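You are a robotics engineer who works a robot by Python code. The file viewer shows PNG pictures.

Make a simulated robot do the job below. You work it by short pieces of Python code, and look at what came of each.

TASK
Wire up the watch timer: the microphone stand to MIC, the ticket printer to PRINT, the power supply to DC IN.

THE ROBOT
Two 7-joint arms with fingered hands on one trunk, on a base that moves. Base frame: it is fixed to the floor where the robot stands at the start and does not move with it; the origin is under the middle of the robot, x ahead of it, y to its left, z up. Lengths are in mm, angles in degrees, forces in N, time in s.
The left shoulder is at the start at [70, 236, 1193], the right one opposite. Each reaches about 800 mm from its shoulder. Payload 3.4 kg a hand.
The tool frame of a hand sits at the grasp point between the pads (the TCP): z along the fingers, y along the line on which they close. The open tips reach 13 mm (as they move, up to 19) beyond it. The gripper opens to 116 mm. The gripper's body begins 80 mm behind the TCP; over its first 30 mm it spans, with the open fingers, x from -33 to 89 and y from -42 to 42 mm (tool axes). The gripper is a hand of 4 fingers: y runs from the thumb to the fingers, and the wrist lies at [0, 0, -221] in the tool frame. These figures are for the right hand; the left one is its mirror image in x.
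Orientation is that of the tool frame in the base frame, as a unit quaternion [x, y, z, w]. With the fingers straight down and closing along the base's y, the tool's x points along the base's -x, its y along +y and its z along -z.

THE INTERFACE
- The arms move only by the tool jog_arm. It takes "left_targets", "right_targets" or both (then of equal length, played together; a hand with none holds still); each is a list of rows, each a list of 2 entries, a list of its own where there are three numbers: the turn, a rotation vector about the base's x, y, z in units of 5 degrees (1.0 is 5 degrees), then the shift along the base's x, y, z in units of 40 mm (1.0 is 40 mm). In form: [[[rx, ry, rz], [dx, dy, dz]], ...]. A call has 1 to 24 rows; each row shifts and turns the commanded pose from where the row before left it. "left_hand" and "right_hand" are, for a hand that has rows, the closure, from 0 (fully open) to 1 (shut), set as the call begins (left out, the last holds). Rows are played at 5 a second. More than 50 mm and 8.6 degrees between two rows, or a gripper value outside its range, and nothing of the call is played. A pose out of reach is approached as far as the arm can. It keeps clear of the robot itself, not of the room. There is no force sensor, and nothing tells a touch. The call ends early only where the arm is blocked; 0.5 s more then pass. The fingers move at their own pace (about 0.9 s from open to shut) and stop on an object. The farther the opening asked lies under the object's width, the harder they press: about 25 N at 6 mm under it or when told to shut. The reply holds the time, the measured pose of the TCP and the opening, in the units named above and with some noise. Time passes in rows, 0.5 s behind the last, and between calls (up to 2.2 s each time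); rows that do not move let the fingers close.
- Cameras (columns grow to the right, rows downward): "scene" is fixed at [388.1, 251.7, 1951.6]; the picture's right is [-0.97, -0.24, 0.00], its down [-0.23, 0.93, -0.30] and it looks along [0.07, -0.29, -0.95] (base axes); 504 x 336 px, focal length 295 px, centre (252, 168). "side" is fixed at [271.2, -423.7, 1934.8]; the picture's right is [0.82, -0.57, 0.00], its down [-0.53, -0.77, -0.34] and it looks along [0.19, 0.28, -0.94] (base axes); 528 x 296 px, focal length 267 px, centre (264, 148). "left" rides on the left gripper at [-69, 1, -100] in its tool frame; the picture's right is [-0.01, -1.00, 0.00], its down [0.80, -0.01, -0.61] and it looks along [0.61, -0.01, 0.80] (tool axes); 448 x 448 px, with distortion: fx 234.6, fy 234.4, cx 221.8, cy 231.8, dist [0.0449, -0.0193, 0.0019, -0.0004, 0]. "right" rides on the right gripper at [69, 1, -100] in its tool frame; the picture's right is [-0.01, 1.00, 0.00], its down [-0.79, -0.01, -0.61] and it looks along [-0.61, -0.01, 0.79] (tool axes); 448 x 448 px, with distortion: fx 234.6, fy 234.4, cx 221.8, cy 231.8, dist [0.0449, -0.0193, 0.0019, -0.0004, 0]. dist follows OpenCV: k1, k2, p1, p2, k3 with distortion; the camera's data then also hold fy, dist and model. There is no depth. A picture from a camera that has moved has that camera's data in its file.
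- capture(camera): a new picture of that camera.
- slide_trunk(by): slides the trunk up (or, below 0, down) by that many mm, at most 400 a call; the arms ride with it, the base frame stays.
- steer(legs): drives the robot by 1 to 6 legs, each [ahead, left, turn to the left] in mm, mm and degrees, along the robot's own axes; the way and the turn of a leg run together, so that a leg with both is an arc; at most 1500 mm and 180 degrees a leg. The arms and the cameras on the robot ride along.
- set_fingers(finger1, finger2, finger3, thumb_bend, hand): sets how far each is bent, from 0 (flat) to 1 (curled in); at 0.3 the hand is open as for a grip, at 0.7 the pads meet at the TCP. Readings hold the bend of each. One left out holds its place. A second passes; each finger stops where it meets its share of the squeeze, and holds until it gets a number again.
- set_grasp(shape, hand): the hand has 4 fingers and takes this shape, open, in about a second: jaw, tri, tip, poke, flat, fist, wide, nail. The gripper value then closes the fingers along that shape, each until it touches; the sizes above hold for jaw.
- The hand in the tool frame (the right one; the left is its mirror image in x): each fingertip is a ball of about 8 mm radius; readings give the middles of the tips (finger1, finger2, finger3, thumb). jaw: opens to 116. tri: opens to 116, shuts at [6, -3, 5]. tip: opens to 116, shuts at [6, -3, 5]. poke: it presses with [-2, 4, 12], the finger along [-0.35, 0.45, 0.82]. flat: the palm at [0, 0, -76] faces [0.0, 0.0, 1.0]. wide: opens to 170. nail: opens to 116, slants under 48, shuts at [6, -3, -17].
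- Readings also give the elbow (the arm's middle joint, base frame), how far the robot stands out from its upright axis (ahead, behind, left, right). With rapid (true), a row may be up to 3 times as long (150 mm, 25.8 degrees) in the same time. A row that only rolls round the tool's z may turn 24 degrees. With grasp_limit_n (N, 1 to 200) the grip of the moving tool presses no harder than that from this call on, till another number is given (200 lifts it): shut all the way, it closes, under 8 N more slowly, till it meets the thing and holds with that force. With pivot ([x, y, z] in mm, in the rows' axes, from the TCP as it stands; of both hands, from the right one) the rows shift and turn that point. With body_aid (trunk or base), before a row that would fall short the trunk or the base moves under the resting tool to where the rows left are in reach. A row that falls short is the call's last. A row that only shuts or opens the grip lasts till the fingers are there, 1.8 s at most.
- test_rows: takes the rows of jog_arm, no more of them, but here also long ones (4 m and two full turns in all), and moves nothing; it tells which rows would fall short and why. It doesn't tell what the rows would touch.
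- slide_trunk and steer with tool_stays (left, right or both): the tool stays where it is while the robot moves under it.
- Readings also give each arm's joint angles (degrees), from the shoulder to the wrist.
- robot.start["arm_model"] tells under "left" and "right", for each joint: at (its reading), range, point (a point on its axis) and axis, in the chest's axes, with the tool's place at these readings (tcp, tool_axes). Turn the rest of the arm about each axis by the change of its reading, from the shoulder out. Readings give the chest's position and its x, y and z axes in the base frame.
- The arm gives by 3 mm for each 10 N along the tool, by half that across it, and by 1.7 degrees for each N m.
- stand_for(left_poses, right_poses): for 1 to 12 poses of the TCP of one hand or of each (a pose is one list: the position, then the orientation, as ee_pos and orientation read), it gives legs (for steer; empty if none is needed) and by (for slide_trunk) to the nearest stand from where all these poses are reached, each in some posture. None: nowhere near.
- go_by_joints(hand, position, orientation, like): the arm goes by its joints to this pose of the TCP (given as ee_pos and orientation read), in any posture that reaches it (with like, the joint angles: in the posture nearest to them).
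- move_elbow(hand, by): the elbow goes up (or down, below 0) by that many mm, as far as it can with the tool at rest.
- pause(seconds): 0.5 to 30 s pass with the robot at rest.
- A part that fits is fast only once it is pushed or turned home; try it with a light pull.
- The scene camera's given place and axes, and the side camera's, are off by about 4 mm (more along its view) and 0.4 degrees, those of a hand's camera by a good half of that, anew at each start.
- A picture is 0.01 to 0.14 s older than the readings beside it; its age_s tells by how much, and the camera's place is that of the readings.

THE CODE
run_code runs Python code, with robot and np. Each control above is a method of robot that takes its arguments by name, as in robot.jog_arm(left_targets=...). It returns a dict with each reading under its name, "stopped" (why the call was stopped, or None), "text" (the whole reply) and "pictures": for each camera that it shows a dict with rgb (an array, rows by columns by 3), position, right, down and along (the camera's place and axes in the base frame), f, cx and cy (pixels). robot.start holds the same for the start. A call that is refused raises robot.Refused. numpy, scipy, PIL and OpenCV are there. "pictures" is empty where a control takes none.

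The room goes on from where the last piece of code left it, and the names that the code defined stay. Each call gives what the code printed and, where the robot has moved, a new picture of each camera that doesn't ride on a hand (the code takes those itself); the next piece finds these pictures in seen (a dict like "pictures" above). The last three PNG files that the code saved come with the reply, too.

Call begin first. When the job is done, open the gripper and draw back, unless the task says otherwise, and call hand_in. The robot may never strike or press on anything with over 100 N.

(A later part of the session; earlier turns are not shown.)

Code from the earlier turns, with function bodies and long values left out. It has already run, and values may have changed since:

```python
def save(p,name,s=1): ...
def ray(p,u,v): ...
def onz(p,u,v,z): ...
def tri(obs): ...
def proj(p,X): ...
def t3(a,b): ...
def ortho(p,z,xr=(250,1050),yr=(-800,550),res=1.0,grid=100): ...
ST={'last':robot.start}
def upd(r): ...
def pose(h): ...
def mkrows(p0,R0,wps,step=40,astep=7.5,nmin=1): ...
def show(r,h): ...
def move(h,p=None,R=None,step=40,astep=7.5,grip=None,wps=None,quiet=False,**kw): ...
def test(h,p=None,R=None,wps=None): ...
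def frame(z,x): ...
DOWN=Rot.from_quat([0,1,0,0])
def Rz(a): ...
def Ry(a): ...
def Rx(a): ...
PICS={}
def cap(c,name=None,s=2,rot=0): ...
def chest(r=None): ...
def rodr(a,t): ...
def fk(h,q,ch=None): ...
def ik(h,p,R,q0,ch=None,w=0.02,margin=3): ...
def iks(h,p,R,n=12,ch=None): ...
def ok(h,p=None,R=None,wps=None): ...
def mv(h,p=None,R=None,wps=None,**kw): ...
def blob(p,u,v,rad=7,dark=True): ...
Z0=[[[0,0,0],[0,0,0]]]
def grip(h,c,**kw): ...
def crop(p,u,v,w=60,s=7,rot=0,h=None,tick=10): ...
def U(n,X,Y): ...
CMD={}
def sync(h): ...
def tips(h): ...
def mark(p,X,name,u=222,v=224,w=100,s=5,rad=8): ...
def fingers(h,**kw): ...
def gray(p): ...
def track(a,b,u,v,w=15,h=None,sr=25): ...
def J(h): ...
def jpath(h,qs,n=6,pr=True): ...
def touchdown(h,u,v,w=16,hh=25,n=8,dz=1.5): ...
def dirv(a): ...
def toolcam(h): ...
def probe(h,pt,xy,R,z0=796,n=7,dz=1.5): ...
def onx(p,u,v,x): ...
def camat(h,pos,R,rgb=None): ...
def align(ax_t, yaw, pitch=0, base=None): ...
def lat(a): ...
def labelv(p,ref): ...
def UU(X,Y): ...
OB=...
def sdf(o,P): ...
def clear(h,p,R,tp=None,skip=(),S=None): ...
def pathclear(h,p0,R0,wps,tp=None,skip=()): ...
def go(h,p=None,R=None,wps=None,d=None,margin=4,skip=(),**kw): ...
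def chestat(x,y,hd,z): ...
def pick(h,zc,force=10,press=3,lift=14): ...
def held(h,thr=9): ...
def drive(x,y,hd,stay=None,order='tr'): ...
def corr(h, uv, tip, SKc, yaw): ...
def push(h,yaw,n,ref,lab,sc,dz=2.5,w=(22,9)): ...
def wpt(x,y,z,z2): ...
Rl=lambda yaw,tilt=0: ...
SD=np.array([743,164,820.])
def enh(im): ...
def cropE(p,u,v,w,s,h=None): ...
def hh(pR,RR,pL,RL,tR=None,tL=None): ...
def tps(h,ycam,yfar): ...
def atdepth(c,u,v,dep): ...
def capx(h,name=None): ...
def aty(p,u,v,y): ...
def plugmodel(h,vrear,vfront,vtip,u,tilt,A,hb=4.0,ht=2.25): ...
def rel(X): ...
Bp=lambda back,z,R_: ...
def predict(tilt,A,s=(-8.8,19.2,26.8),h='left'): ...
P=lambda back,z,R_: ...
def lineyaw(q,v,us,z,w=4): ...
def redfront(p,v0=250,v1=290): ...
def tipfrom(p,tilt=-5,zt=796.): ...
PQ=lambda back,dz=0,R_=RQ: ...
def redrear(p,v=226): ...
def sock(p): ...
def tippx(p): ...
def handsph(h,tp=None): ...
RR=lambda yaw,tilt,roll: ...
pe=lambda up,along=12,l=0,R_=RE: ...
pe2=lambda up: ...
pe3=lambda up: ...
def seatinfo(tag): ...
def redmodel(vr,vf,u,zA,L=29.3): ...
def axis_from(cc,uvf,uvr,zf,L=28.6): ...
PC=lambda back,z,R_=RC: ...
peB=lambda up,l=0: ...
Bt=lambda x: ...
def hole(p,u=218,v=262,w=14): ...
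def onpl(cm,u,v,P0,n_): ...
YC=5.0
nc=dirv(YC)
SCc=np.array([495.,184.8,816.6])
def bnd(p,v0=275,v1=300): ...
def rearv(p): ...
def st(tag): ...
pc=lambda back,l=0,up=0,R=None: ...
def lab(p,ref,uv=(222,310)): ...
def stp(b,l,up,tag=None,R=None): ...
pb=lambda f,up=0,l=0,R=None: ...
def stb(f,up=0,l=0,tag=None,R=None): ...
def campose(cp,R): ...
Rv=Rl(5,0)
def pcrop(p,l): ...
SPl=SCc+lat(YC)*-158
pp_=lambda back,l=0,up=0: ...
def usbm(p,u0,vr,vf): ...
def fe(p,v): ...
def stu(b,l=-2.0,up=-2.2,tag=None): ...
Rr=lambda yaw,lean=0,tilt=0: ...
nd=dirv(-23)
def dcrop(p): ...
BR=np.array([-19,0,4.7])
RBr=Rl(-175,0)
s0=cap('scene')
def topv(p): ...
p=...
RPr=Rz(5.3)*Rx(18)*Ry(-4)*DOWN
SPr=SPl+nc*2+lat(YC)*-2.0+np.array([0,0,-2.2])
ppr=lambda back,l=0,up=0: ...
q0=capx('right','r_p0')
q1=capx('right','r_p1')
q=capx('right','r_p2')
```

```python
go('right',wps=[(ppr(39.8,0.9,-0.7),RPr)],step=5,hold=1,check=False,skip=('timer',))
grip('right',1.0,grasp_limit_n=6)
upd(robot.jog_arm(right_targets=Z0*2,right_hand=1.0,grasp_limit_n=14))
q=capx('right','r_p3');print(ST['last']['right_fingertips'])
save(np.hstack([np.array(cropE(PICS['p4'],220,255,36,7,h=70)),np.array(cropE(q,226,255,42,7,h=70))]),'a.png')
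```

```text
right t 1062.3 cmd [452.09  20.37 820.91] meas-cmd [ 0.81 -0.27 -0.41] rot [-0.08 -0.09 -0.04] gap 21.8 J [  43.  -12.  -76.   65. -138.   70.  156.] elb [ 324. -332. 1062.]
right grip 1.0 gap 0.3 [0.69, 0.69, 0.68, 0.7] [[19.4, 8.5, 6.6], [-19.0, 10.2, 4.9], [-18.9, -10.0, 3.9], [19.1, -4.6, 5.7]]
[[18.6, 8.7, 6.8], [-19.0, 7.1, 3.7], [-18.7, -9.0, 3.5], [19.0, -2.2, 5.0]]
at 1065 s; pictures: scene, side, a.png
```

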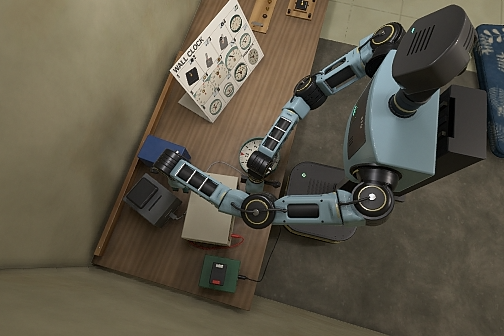

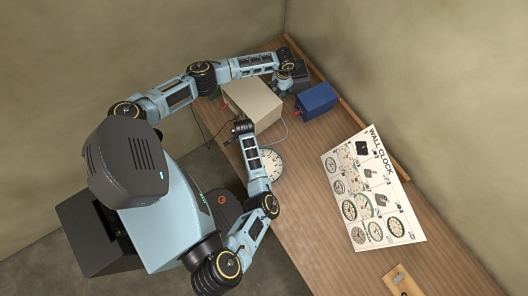

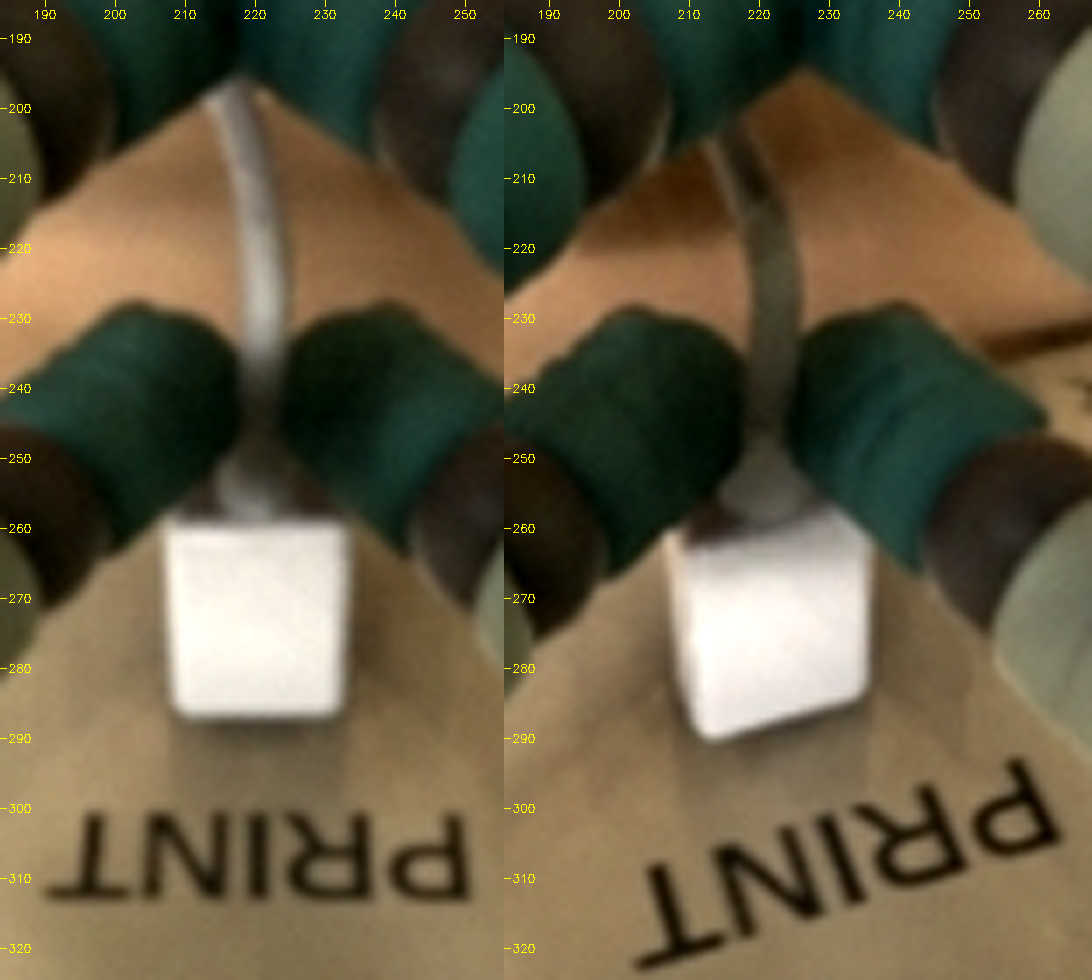

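```python
REFR=PICS['r_p3'];s0=cap('scene');d0=cap('side');LB=CMD['left'][0].copy()
def str_(b,l=0.9,up=-0.7,pre=None,tag=None):
    if pre is not None: go('left',p=LB-nc*pre,step=4,skip=('timer',),check=False,quiet=True)
    go('right',p=ppr(b,l,up),R=RPr,step=4,hold=1,skip=('timer',),check=False,quiet=True)
    q=capx('right',tag);dl,c=track(REFR,q,232,309,26,12,14);dp,c2=track(REFR,q,222,284,17,8,14);d1=cap('side')
    print((b,l,up,pre),'plug',np.round(dp,2),'label',np.round(dl,2),'lab-plug',np.round(dl-dp,2),round(float(c),2),round(float(c2),2),'R',pose('right')[0]-CMD['right'][0],'L',pose('left')[0]-CMD['left'][0],'timer',np.round(track(d0,d1,280,104,5,5,4)[0],2),np.array(ST['last']['right_fingertips'])[1:3,1:].tolist())
    return np.array(cropE(q,228,272,34,6,h=56))
ims=[str_(37.5,pre=1),str_(35.5,pre=2),str_(33.5,pre=3),str_(31.5,pre=4)]
save(np.hstack(ims),'a.png')
```

```text
(37.5, 0.9, -0.7, 1) plug [-0.43  0.07] label [-0.6  0. ] lab-plug [-0.17 -0.07] 0.97 0.99 R [-1.18  0.03 -0.51] L [-1.7   0.28  1.  ] timer [0.03 0.06] [[7.1, 3.7], [-7.8, 4.7]]
(35.5, 0.9, -0.7, 2) plug [-0.85 -0.1 ] label [-0.89 -0.23] lab-plug [-0.04 -0.13] 0.98 1.0 R [-2.47 -0.04  0.49] L [-2.21 -0.13  1.  ] timer [0.03 0.05] [[7.1, 3.7], [-7.8, 4.7]]
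(33.5, 0.9, -0.7, 3) plug [-0.87 -0.51] label [-1.17 -0.68] lab-plug [-0.3  -0.17] 0.97 0.99 R [-3.16 -0.52  0.49] L [-0.51 -0.85  0.4 ] timer [0.03 0.06] [[7.1, 3.7], [-7.8, 4.7]]
(31.5, 0.9, -0.7, 4) plug [-0.98 -0.96] label [-1.07 -1.2 ] lab-plug [-0.09 -0.24] 0.97 1.0 R [-5.75 -0.79  0.49] L [ 0.18 -0.56  0.5 ] timer [0.01 0.02] [[7.1, 3.7], [-7.8, 4.7]]
at 1071 s; pictures: scene, side, a.png
```

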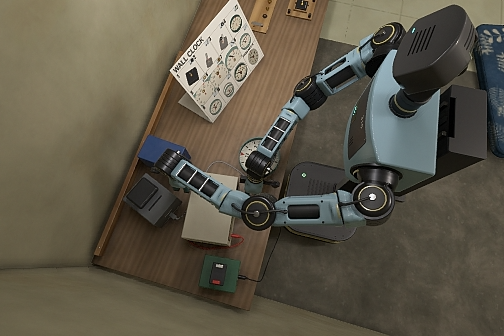

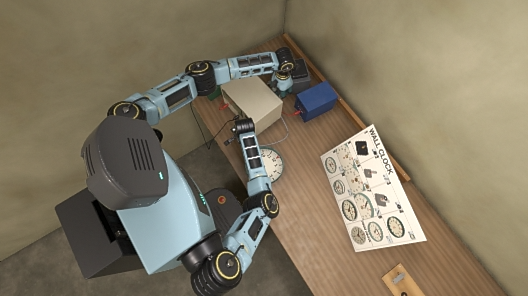

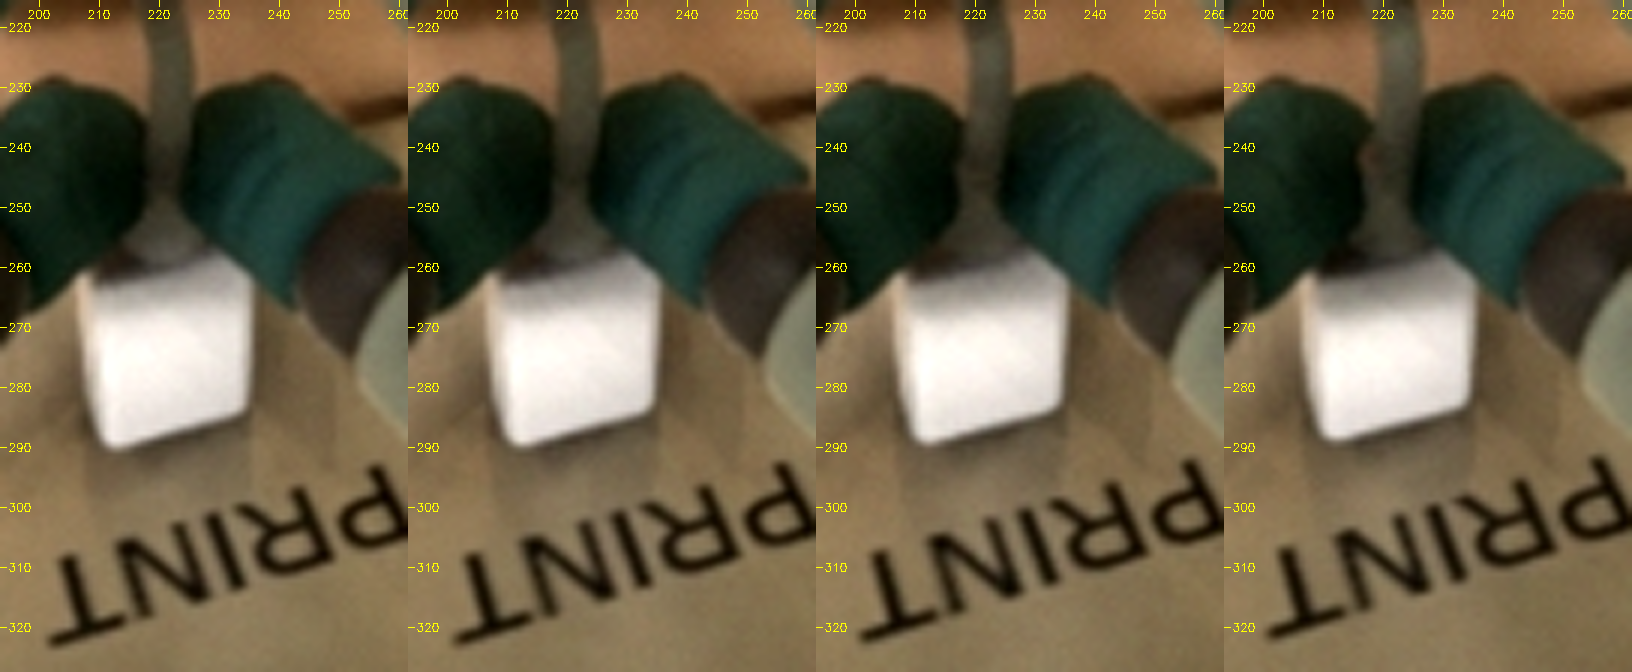

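```python
ims=[str_(29.8,pre=5.5),str_(28.2,pre=7),str_(28.2,up=0.6),str_(28.2,up=-2.0)]
save(np.hstack(ims),'a.png')
```

```text
(29.8, 0.9, -0.7, 5.5) plug [-0.92 -0.19] label [-0.83 -0.29] lab-plug [ 0.09 -0.09] 0.95 0.99 R [-5.85  0.06 -0.01] L [-0.22  0.07 -0.4 ] timer [0.01 0.03] [[7.1, 3.7], [-7.8, 4.7]]
(28.2, 0.9, -0.7, 7) plug [-0.99  0.13] label [-0.98  0.11] lab-plug [ 0.01 -0.03] 0.95 0.99 R [-6.94  0.12 -0.21] L [2.07 1.2  0.8 ] timer [-0.04  0.02] [[7.1, 3.7], [-7.8, 4.7]]
(28.2, 0.9, 0.6, None) plug [-1.21 -0.07] label [-1.18 -0.15] lab-plug [ 0.03 -0.08] 0.94 0.99 R [-8.08  0.02 -0.55] L [2.17 1.3  0.9 ] timer [-0.01 -0.01] [[7.1, 3.7], [-7.8, 4.7]]
(28.2, 0.9, -2.0, None) plug [-0.98  0.39] label [-1.1   0.34] lab-plug [-0.12 -0.05] 0.93 0.99 R [-7.31  0.02  0.43] L [0.57 0.9  1.  ] timer [-0.01  0.  ] [[6.4, 4.5], [-7.8, 4.7]]
at 1074 s; pictures: scene, side, a.png
```

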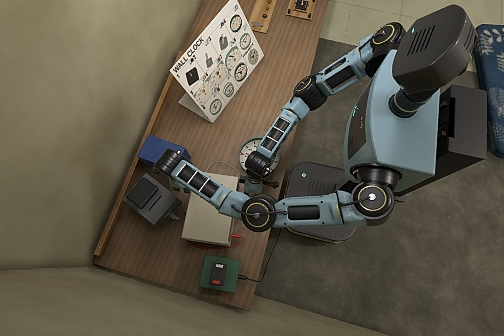

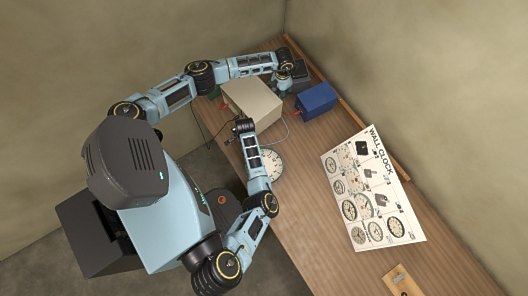

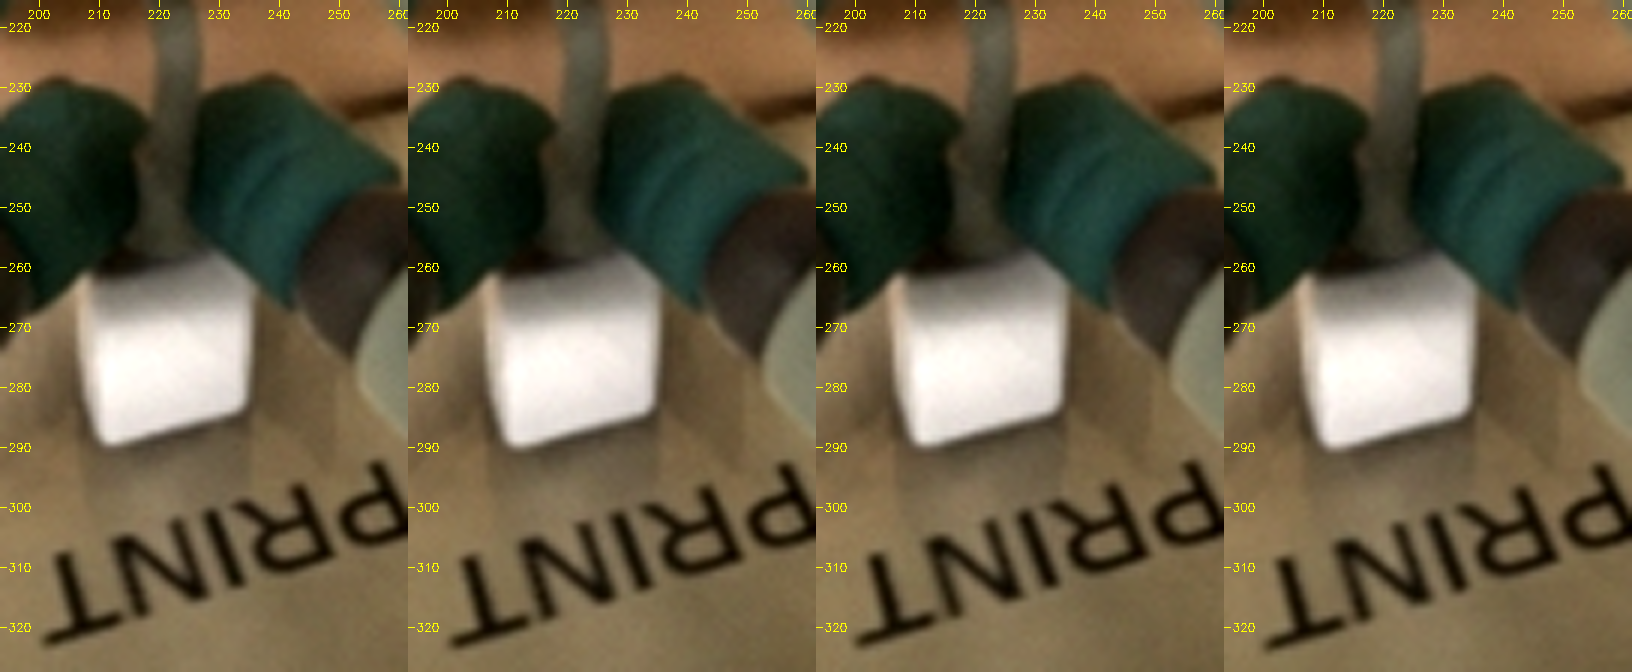

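```python
ims=[str_(32,pre=3.5),str_(36,pre=0),str_(39.5,pre=-4),str_(42),str_(44)]
save(np.hstack(ims),'a.png')
save(np.vstack([np.hstack([np.array(cropE(PICS[k],u,v,22,7,h=40)) for k,u,v in (('x2',211,40),('w0',208,45),('x1',210,66),('y0',222,108),('y1',224,90))])]),'b.png')
```

```text
(32, 0.9, -0.7, 3.5) plug [-0.84  0.83] label [-0.64  0.82] lab-plug [ 0.19 -0.02] 0.94 0.99 R [-0.96  0.45 -2.51] L [1.59 1.   0.  ] timer [ 0.48 -0.64] [[6.4, 4.5], [-7.8, 4.7]]
(36, 0.9, -0.7, 0) plug [-0.77  1.23] label [-0.82  1.09] lab-plug [-0.05 -0.14] 0.97 0.99 R [ 2.23 -0.7  -0.31] L [-1.4   0.29 -0.2 ] timer [ 0.56 -0.58] [[6.4, 4.5], [-7.8, 4.7]]
(39.5, 0.9, -0.7, -4) plug [-0.92  7.37] label [-0.8   5.85] lab-plug [ 0.12 -1.52] 0.96 0.98 R [ 1.31  0.21 -0.91] L [-0.58  0.14 -1.1 ] timer [ 0.53 -0.58] [[0.3, 1.8], [-1.0, 0.7]]
(42, 0.9, -0.7, None) plug [-1.69  6.79] label [-0.94  5.19] lab-plug [ 0.75 -1.59] 0.93 0.98 R [ 0.31 -1.27 -0.61] L [-1.08  0.04 -1.1 ] timer [ 0.54 -0.59] [[1.0, 0.7], [-6.5, 2.6]]
(44, 0.9, -0.7, None) plug [-2.08  8.44] label [-1.6   7.28] lab-plug [ 0.47 -1.16] 0.87 0.98 R [ 1.9  -0.7   0.39] L [-0.98 -0.06 -1.  ] timer [ 0.54 -0.59] [[1.0, 0.7], [-6.5, 2.6]]
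at 1085 s; pictures: scene, side, b.png
```

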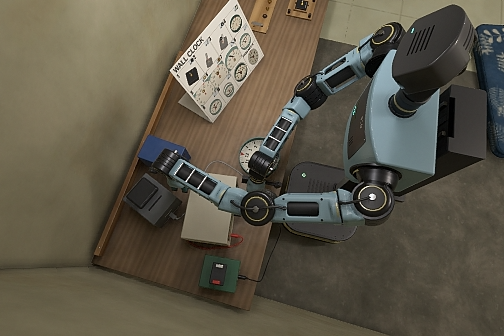

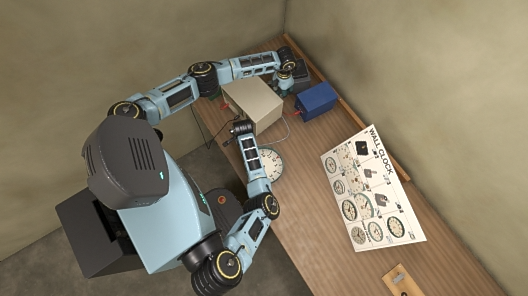

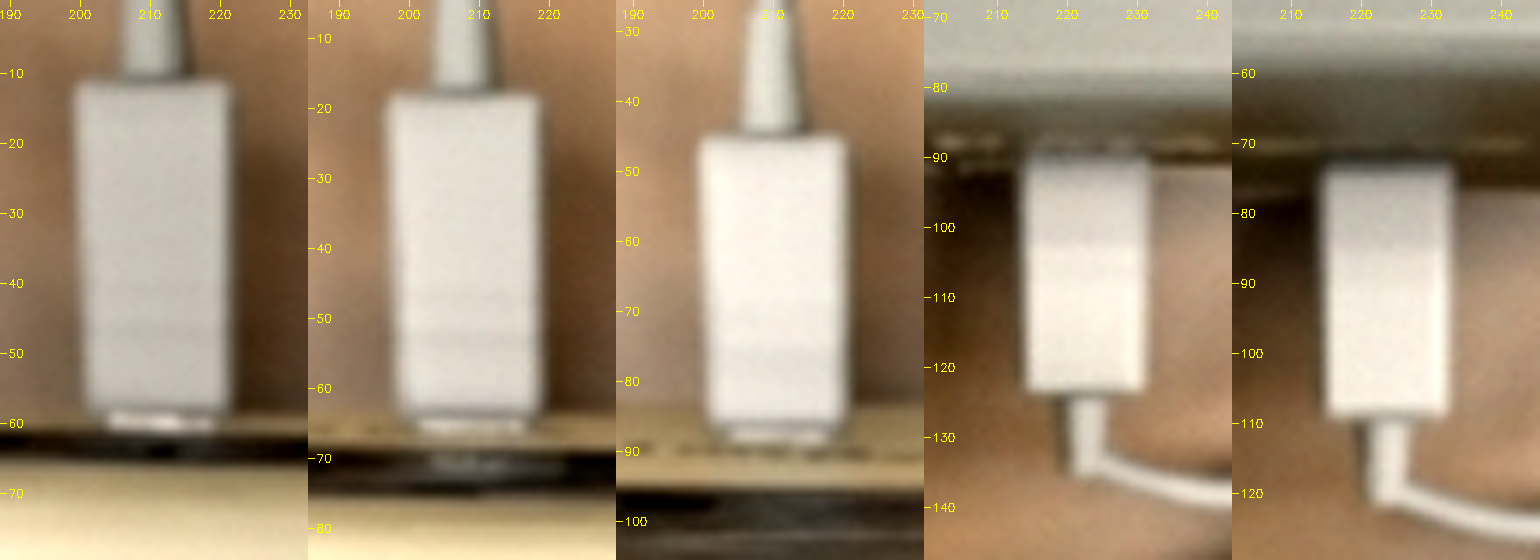

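```python
save(np.hstack(ims),'c1.png')
q=capx('right','r_p9');save(np.hstack([np.array(cropE(PICS['r_p2'],226,262,42,8,h=62)),np.array(cropE(q,226,262,42,8,h=62))]),'c2.png')
print(ST['last']['right_fingertips'],ST['last']['right_bend'])
```

```text
[[18.6, 8.7, 6.8], [-19.0, 1.0, 0.7], [-19.0, -6.5, 2.6], [19.0, -2.2, 5.0]] [0.69, 0.74, 0.71, 0.7]
at 1087 s; pictures: c2.png
```

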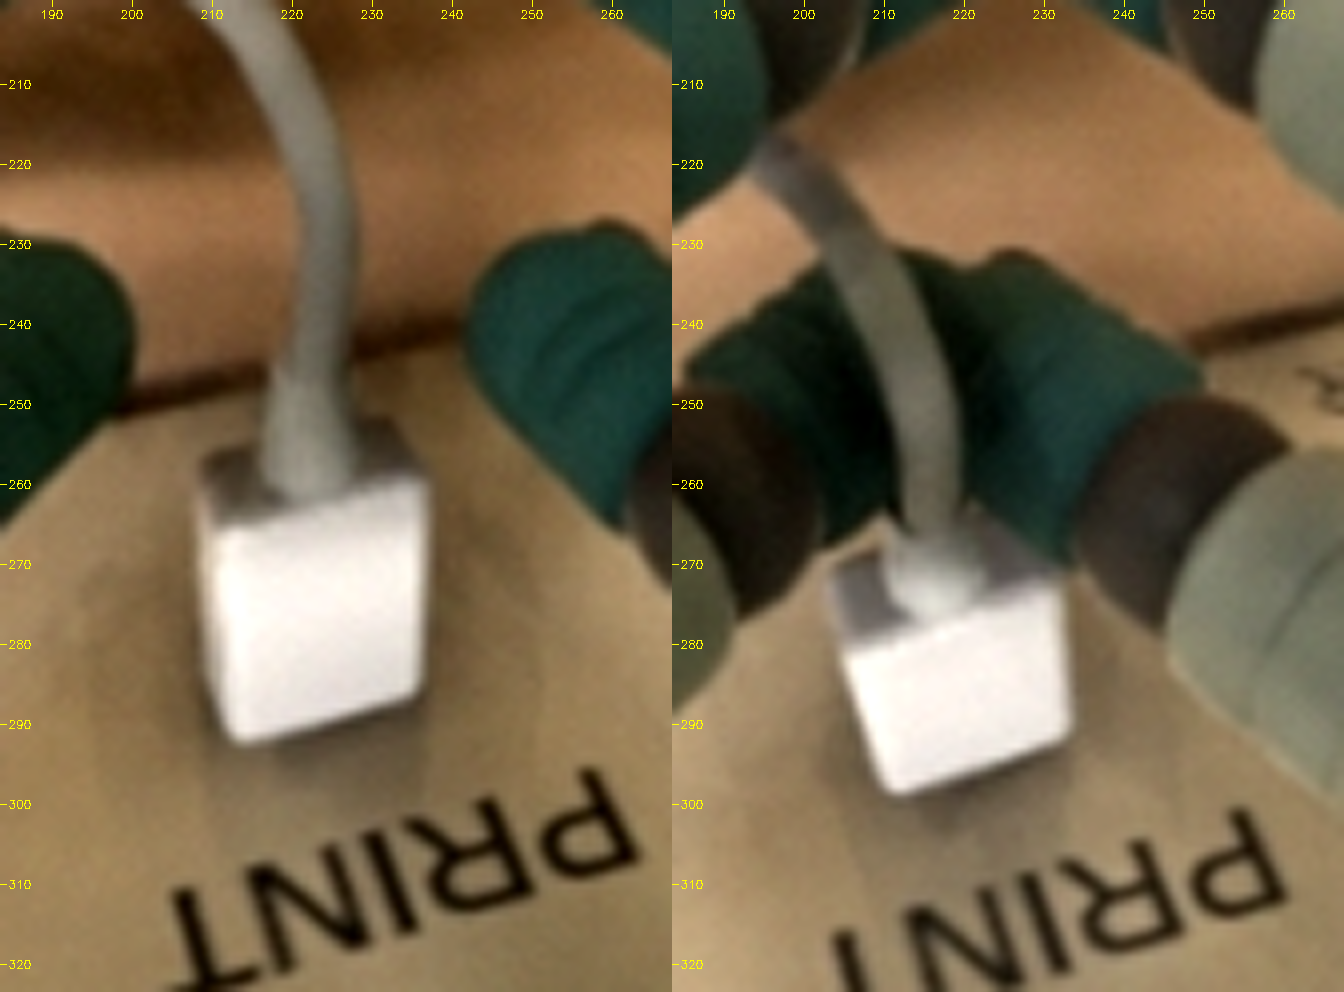

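```python
grip('right',0.78,grasp_limit_n=200)
upd(robot.pause(seconds=0.5))
q=capx('right','r_p10');save(np.hstack([np.array(cropE(PICS['r_p2'],226,262,42,8,h=62)),np.array(cropE(q,226,262,42,8,h=62))]),'c3.png')
dl,c=track(PICS['r_p2'],q,232,311,26,12,14);dp,c2=track(PICS['r_p2'],q,223,286,17,8,14);dr,c3=track(PICS['r_p2'],q,223,260,17,8,20);print(dl,dp,dr,c,c2,c3)
```

```text
right grip 0.78 gap 25.4 [0.62, 0.62, 0.61, 0.61] [[19.0, 20.0, 5.7], [-19.2, 20.1, 3.7], [-18.4, -20.8, 4.7], [19.0, -21.8, 5.1]]
[-2.21  4.19] [-3.34  3.84] [-6.21  7.79] 0.93852764 0.97954994 0.92628837
at 1090 s; pictures: scene, side, c3.png
```

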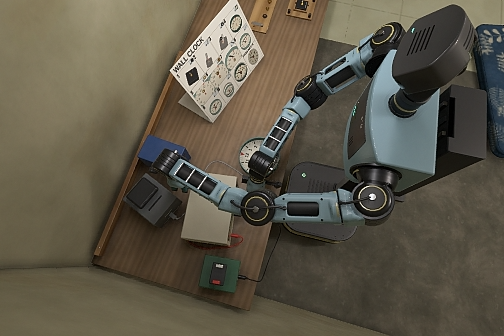

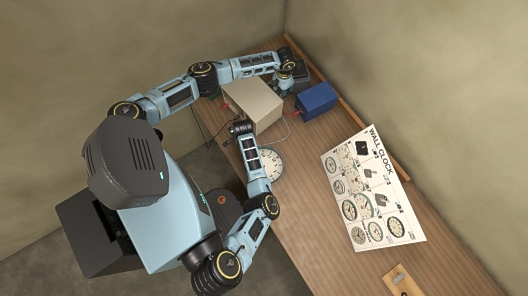

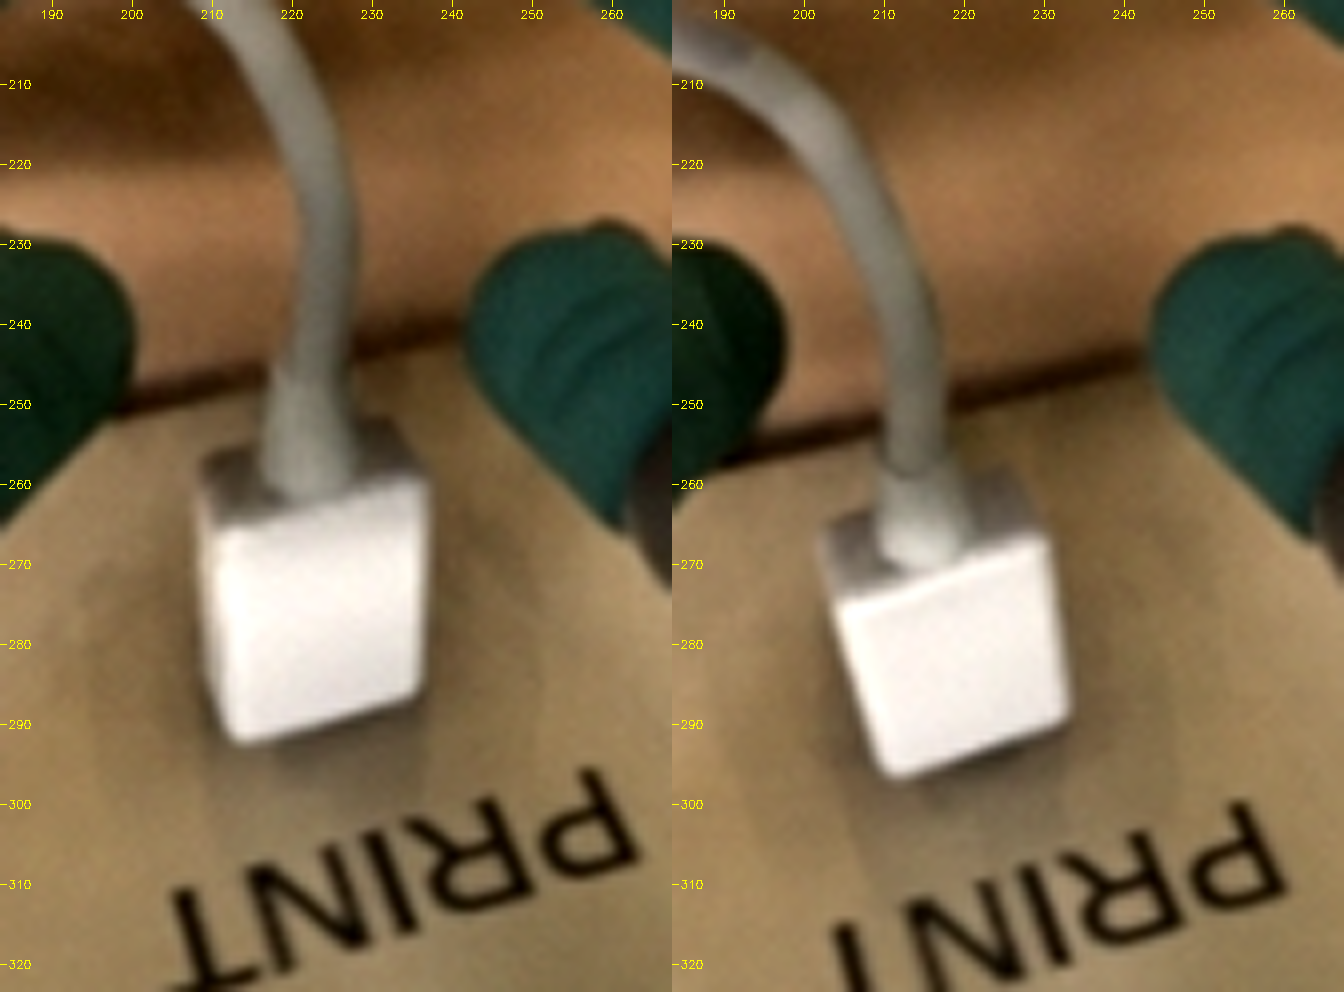

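```python
def along(k,u,vs,zs,n,O):
    p=PICS[k];return [round(float((onz(p,u,v,z)-O)@n),2) for v,z in zip(vs,zs)]
print('x2 rear,front,strip,bottom',along('x2',211,[11.2,58.0,61.0,58.6],[822.5,822.5,821,781],nc,SPl))
print('w0',along('w0',208,[18.1,63.4,66.3,63.3],[822.5,822.5,821,781],nc,SPl))
print('x1 ..label',along('x1',210,[45.1,85.6,89,83.3,89.9],[822.5,822.5,821,781,838],nc,SPl))
print('y0 rear front bottom label',along('y0',223,[123.6,89.7,91.2,87.7],[822.5,822.5,781,838],nd,SD))
print('y1',along('y1',224,[108.8,72.7,76.6,70.0],[822.5,822.5,781,838],nd,SD))
print('datop',along('datop',219,[191,217.9,214.2,220.6],[822.5,822.5,781,838],nd,SD))
ks=['pr1','pr2','pr3','da1','da2','da3']
save(np.vstack([np.hstack([PICS[k]['rgb'] for k in ks[:3]]),np.hstack([PICS[k]['rgb'] for k in ks[3:]])]),'c4.png',1.3)
ks=['ho1','ho1l','ho6','ho6l','hb2','hb2l']
save(np.vstack([np.hstack([PICS[k]['rgb'] for k in ks[:3]]),np.hstack([PICS[k]['rgb'] for k in ks[3:]])]),'c5.png',1.3)
```

```text
x2 rear,front,strip,bottom [-32.83, -6.5, -4.59, -5.14]
w0 [-32.41, -6.33, -4.42, -4.77]
x1 ..label [-32.91, -7.07, -4.52, -4.7, -5.84]
y0 rear front bottom label [-26.72, 0.15, 1.38, 0.6]
y1 [-27.22, -0.33, 1.12, -0.32]
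datop [-30.12, -3.44, -1.35, -3.3]
at 1090 s; pictures: c4.png, c5.png
```

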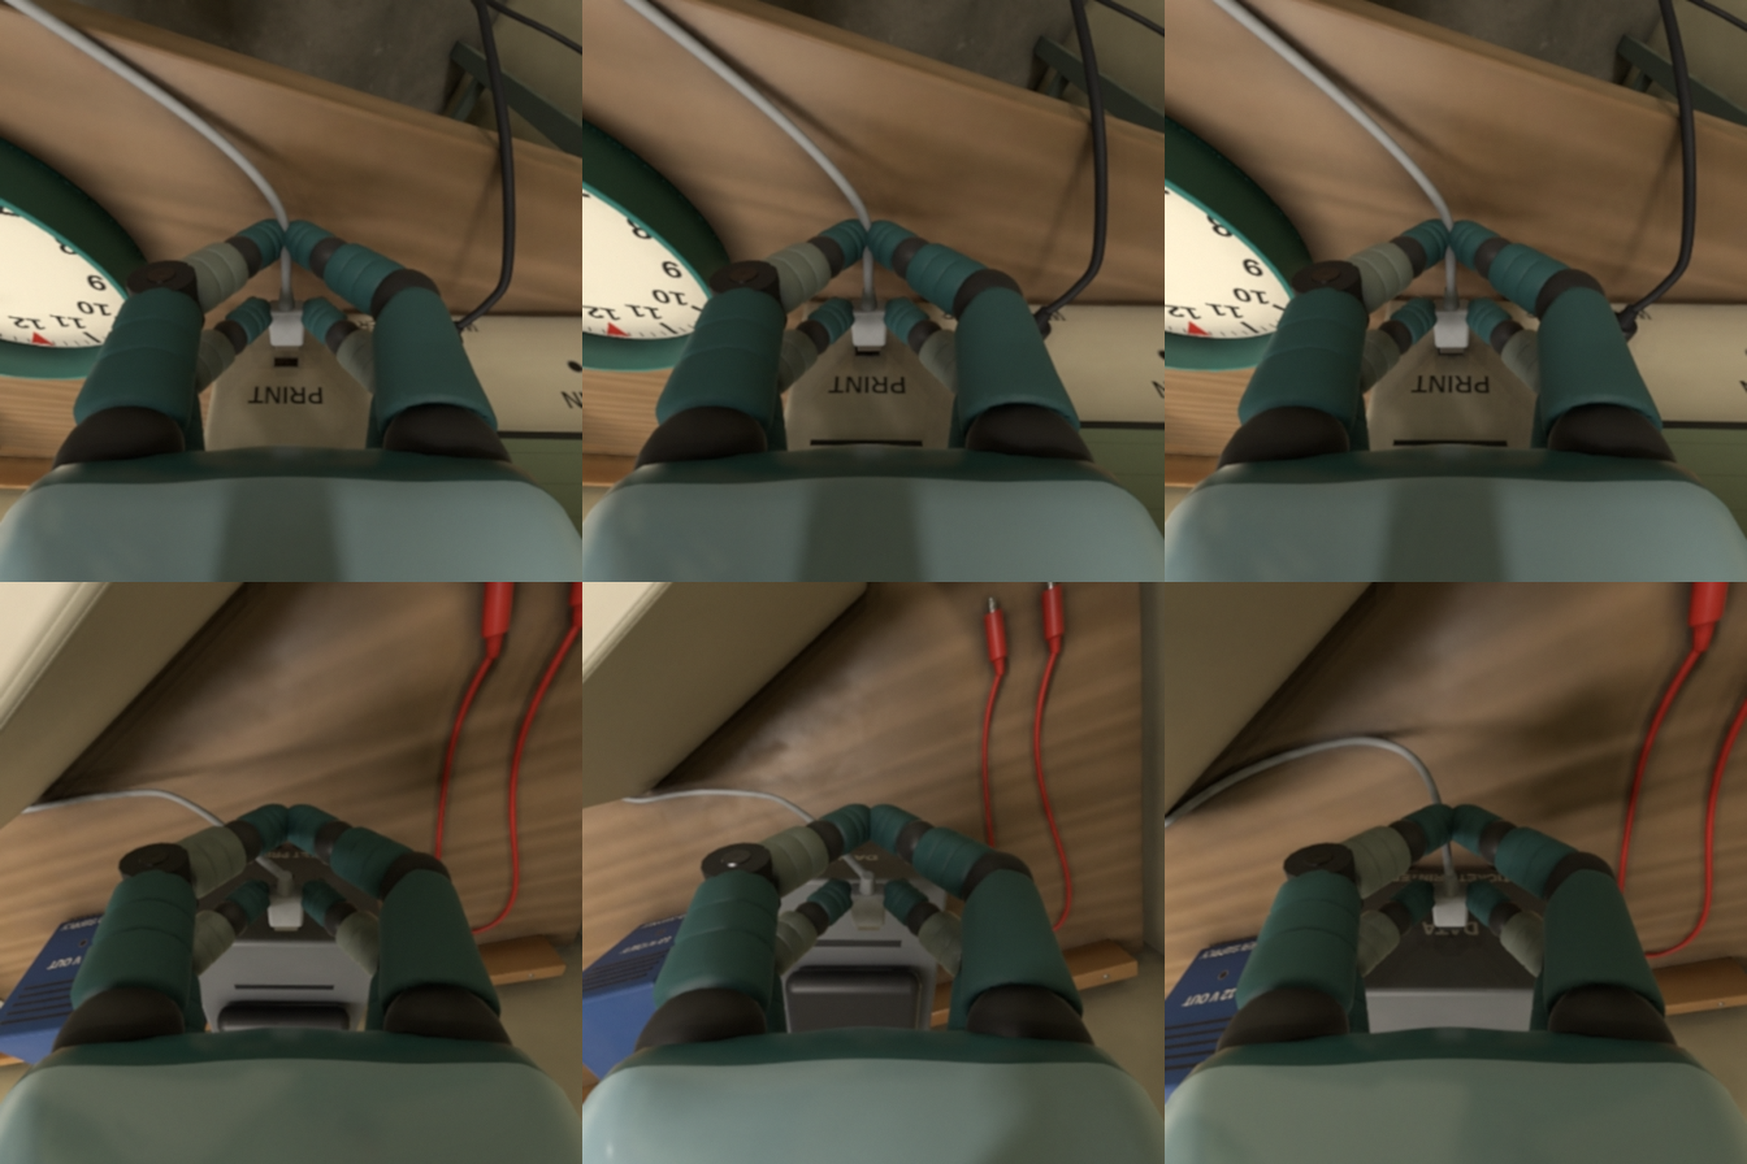

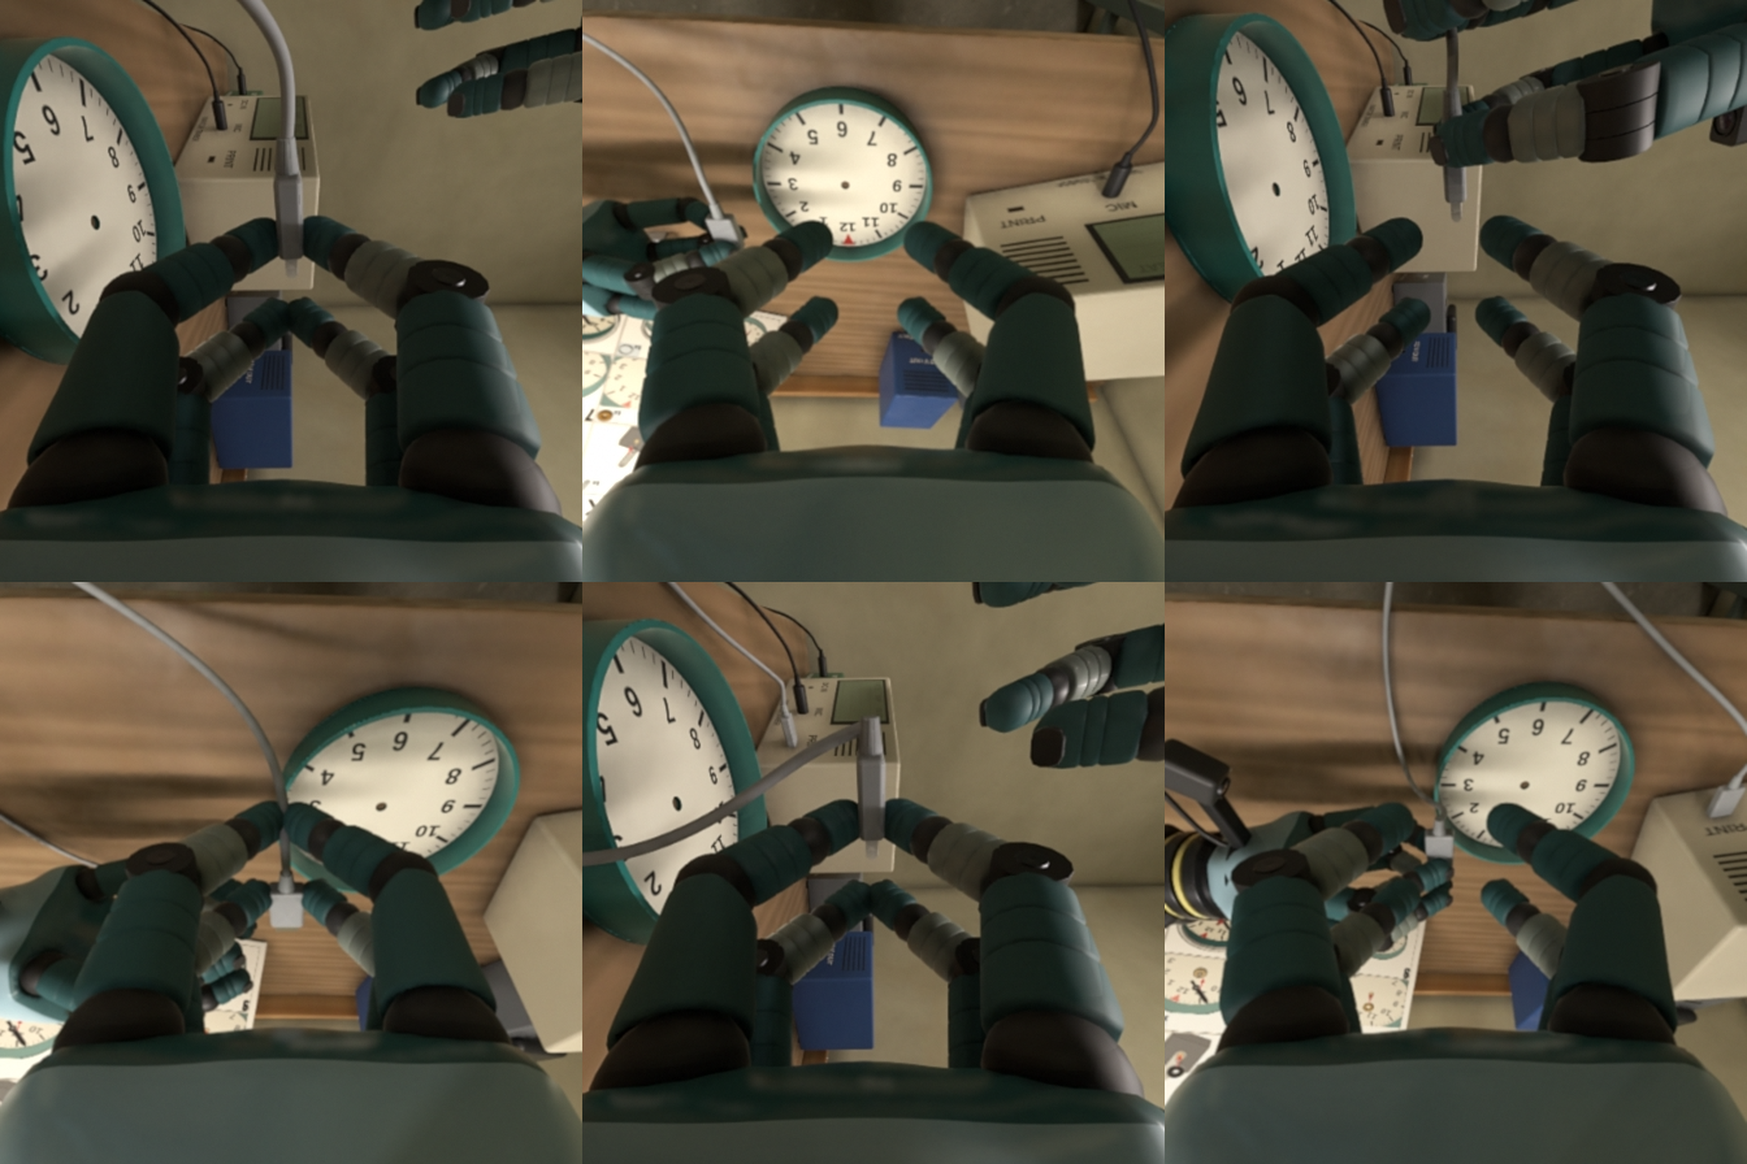

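```python
go('right',wps=[(ppr(48,0.9,25),RPr),(ppr(55,0,110),RPr)],step=14,skip=('timer',))
go('left',wps=[([706,50,925],RBr),([706,55,975],RBr)],step=14,skip=('timer',),check=False)
OB['timer']['c']=[583,114];OB['timer']['yaw']=5.8
RS=Rz(95.8)*Ry(-28)*DOWN
print(RS.apply([0,0,1]),RS.apply([1,0,0]))
tp=np.array([518,-78,856])
r=robot.test_rows(right_targets=mkrows(*CMD['right'],[([450,-100,935],Rz(50)*Rx(10)*Ry(-15)*DOWN),(tp+[0,0,60],RS),(tp,RS)],1e4,170));print(r['text'].split('\n')[0][:300])
print(clear('right',tp,RS)[:3])
```

```text
right t 1092.7 cmd [440.18 -15.87 925.91] meas-cmd [ 0.62 -2.33 -0.41] rot [-0.07 -0.32 -0.07] gap 26.0 J [  47.   -3.  -70.   90. -134.   87.  164.] elb [ 347. -374. 1077.]
left t 1094.2 cmd [706.  55. 975.] meas-cmd [-3.2  1.9 -1.5] rot [ 0.1   0.23 -0.19] gap 0.0 J [  77.   19.  -68.   40. -112.   91.  -67.] elb [ 405.  124. 1201.]
[-0.05  0.47 -0.88] [ 0.09 -0.88 -0.47]
every row is in reach
[(21.3, 'dial', 'tip0'), (37.8, 'timer', 'tip2'), (54.3, 'table', 'tip0')]
at 1094 s; pictures: scene, side
```

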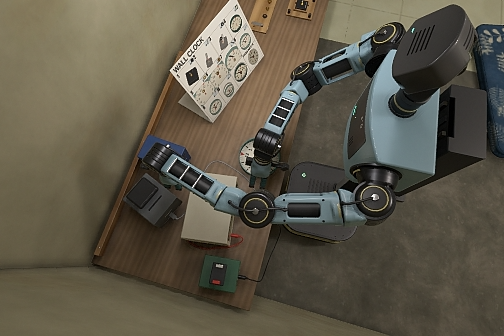

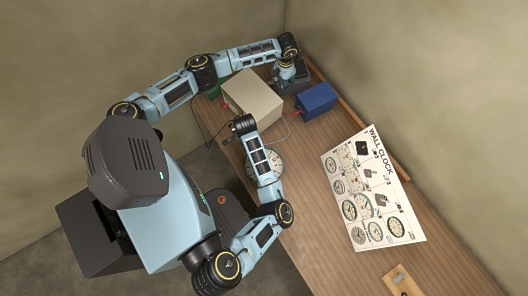

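```python
go('right',wps=[([450,-100,935],Rz(50)*Rx(10)*Ry(-15)*DOWN),(tp+[-6,0,60],RS)],step=25,astep=7,grip=0.55)
go('right',wps=[(tp+[-6,10,-4],RS)],step=20,hold=1)
q=capx('right','sv0');print(q['position'],proj(q,[SPr]))
u,v=proj(q,[SPr])[0]
save(q,'d1.png',2);save(np.array(cropE(q,int(u)-10,int(v),45,11,h=35)),'d2.png')
```

```text
right t 1097.6 cmd [512. -78. 916.] meas-cmd [ 3.3 -0.5  1.3] rot [0.19 0.01 0.22] gap 51.7 J [  56.   13.  -73.   85. -109.   70.   57.] elb [ 377. -450. 1104.]
right t 1098.9 cmd [512. -68. 852.] meas-cmd [ 1.8 -0.6  0.3] rot [ 0.29 -0.08  0.28] gap 51.7 J [  52.    9.  -76.   75. -111.   63.   52.] elb [ 364. -432. 1086.]
[ 524.05 -173.46  908.48] [[214.92 231.28]]
at 1099 s; pictures: scene, side, d1.png, d2.png
```

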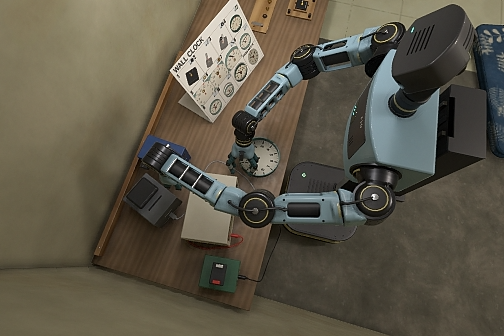

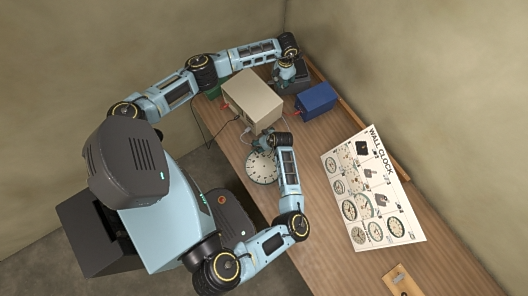

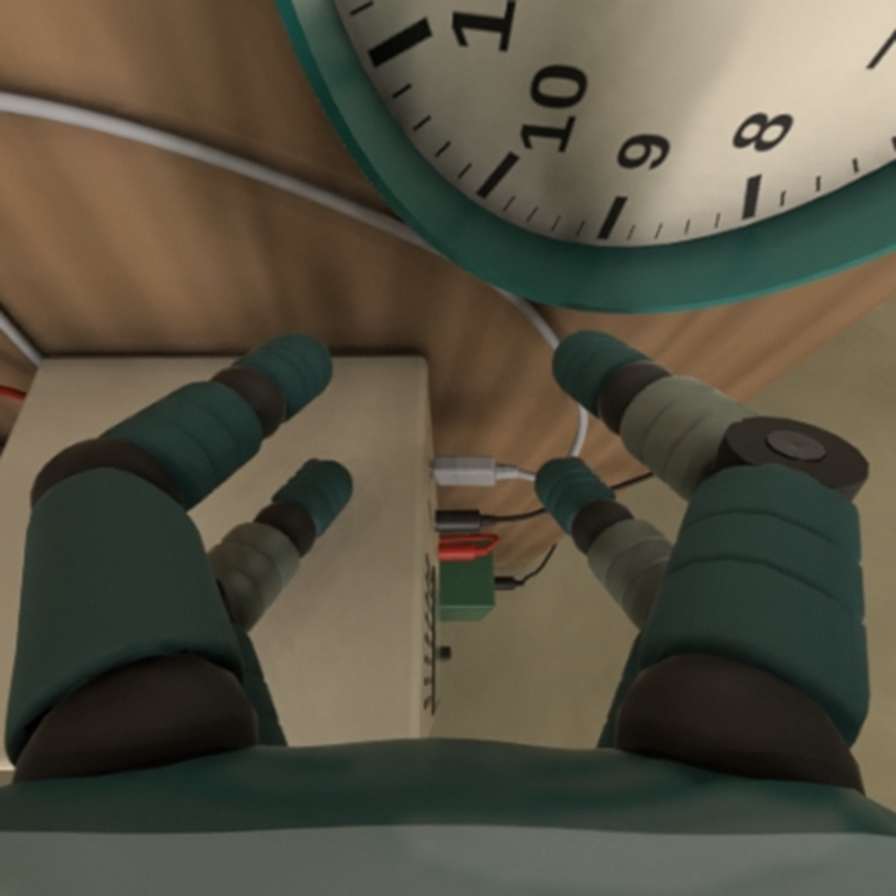

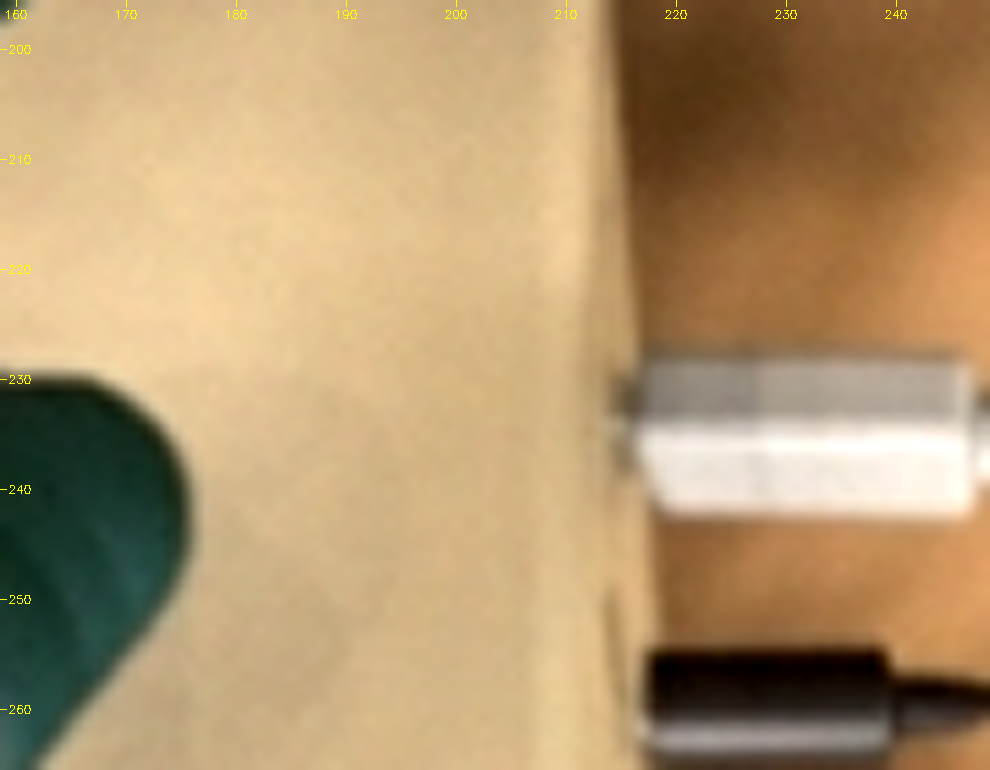

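```python
go('left',wps=[([660,150,990],Rl(-140,0)),([600,150,995],Rl(-60,0)),([570,80,985],Rv)],step=35,astep=8,grip=0.8)
for k,(l,o) in enumerate(((-156,8),(-156,24))):
    cp=SCc+lat(YC)*l-nc*o;cp[2]=1055
    tp_=campose(cp,Rv)
    go('left',wps=[(tp_,Rv)],step=25,hold=1,quiet=True)
    p=capx('left','z%d'%k);print(proj(p,[SPl]))
save(np.hstack([np.array(cropE(PICS[k],u,v,22,9,h=42)) for k,u,v in (('x2',211,42),('z0',220,45),('x1',210,66),('z1',220,66))]),'d3.png')
```

```text
left t 1105.0 cmd [570.  80. 985.] meas-cmd [-2.9 -0.1 -1.2] rot [ 0.11  0.   -0.07] gap 23.8 J [  53.   47.  -50.   98. -113.  104.  134.] elb [ 314.  241. 1147.]
[[217.68  67.36]]
[[216.63  89.9 ]]
at 1108 s; pictures: scene, side, d3.png
```

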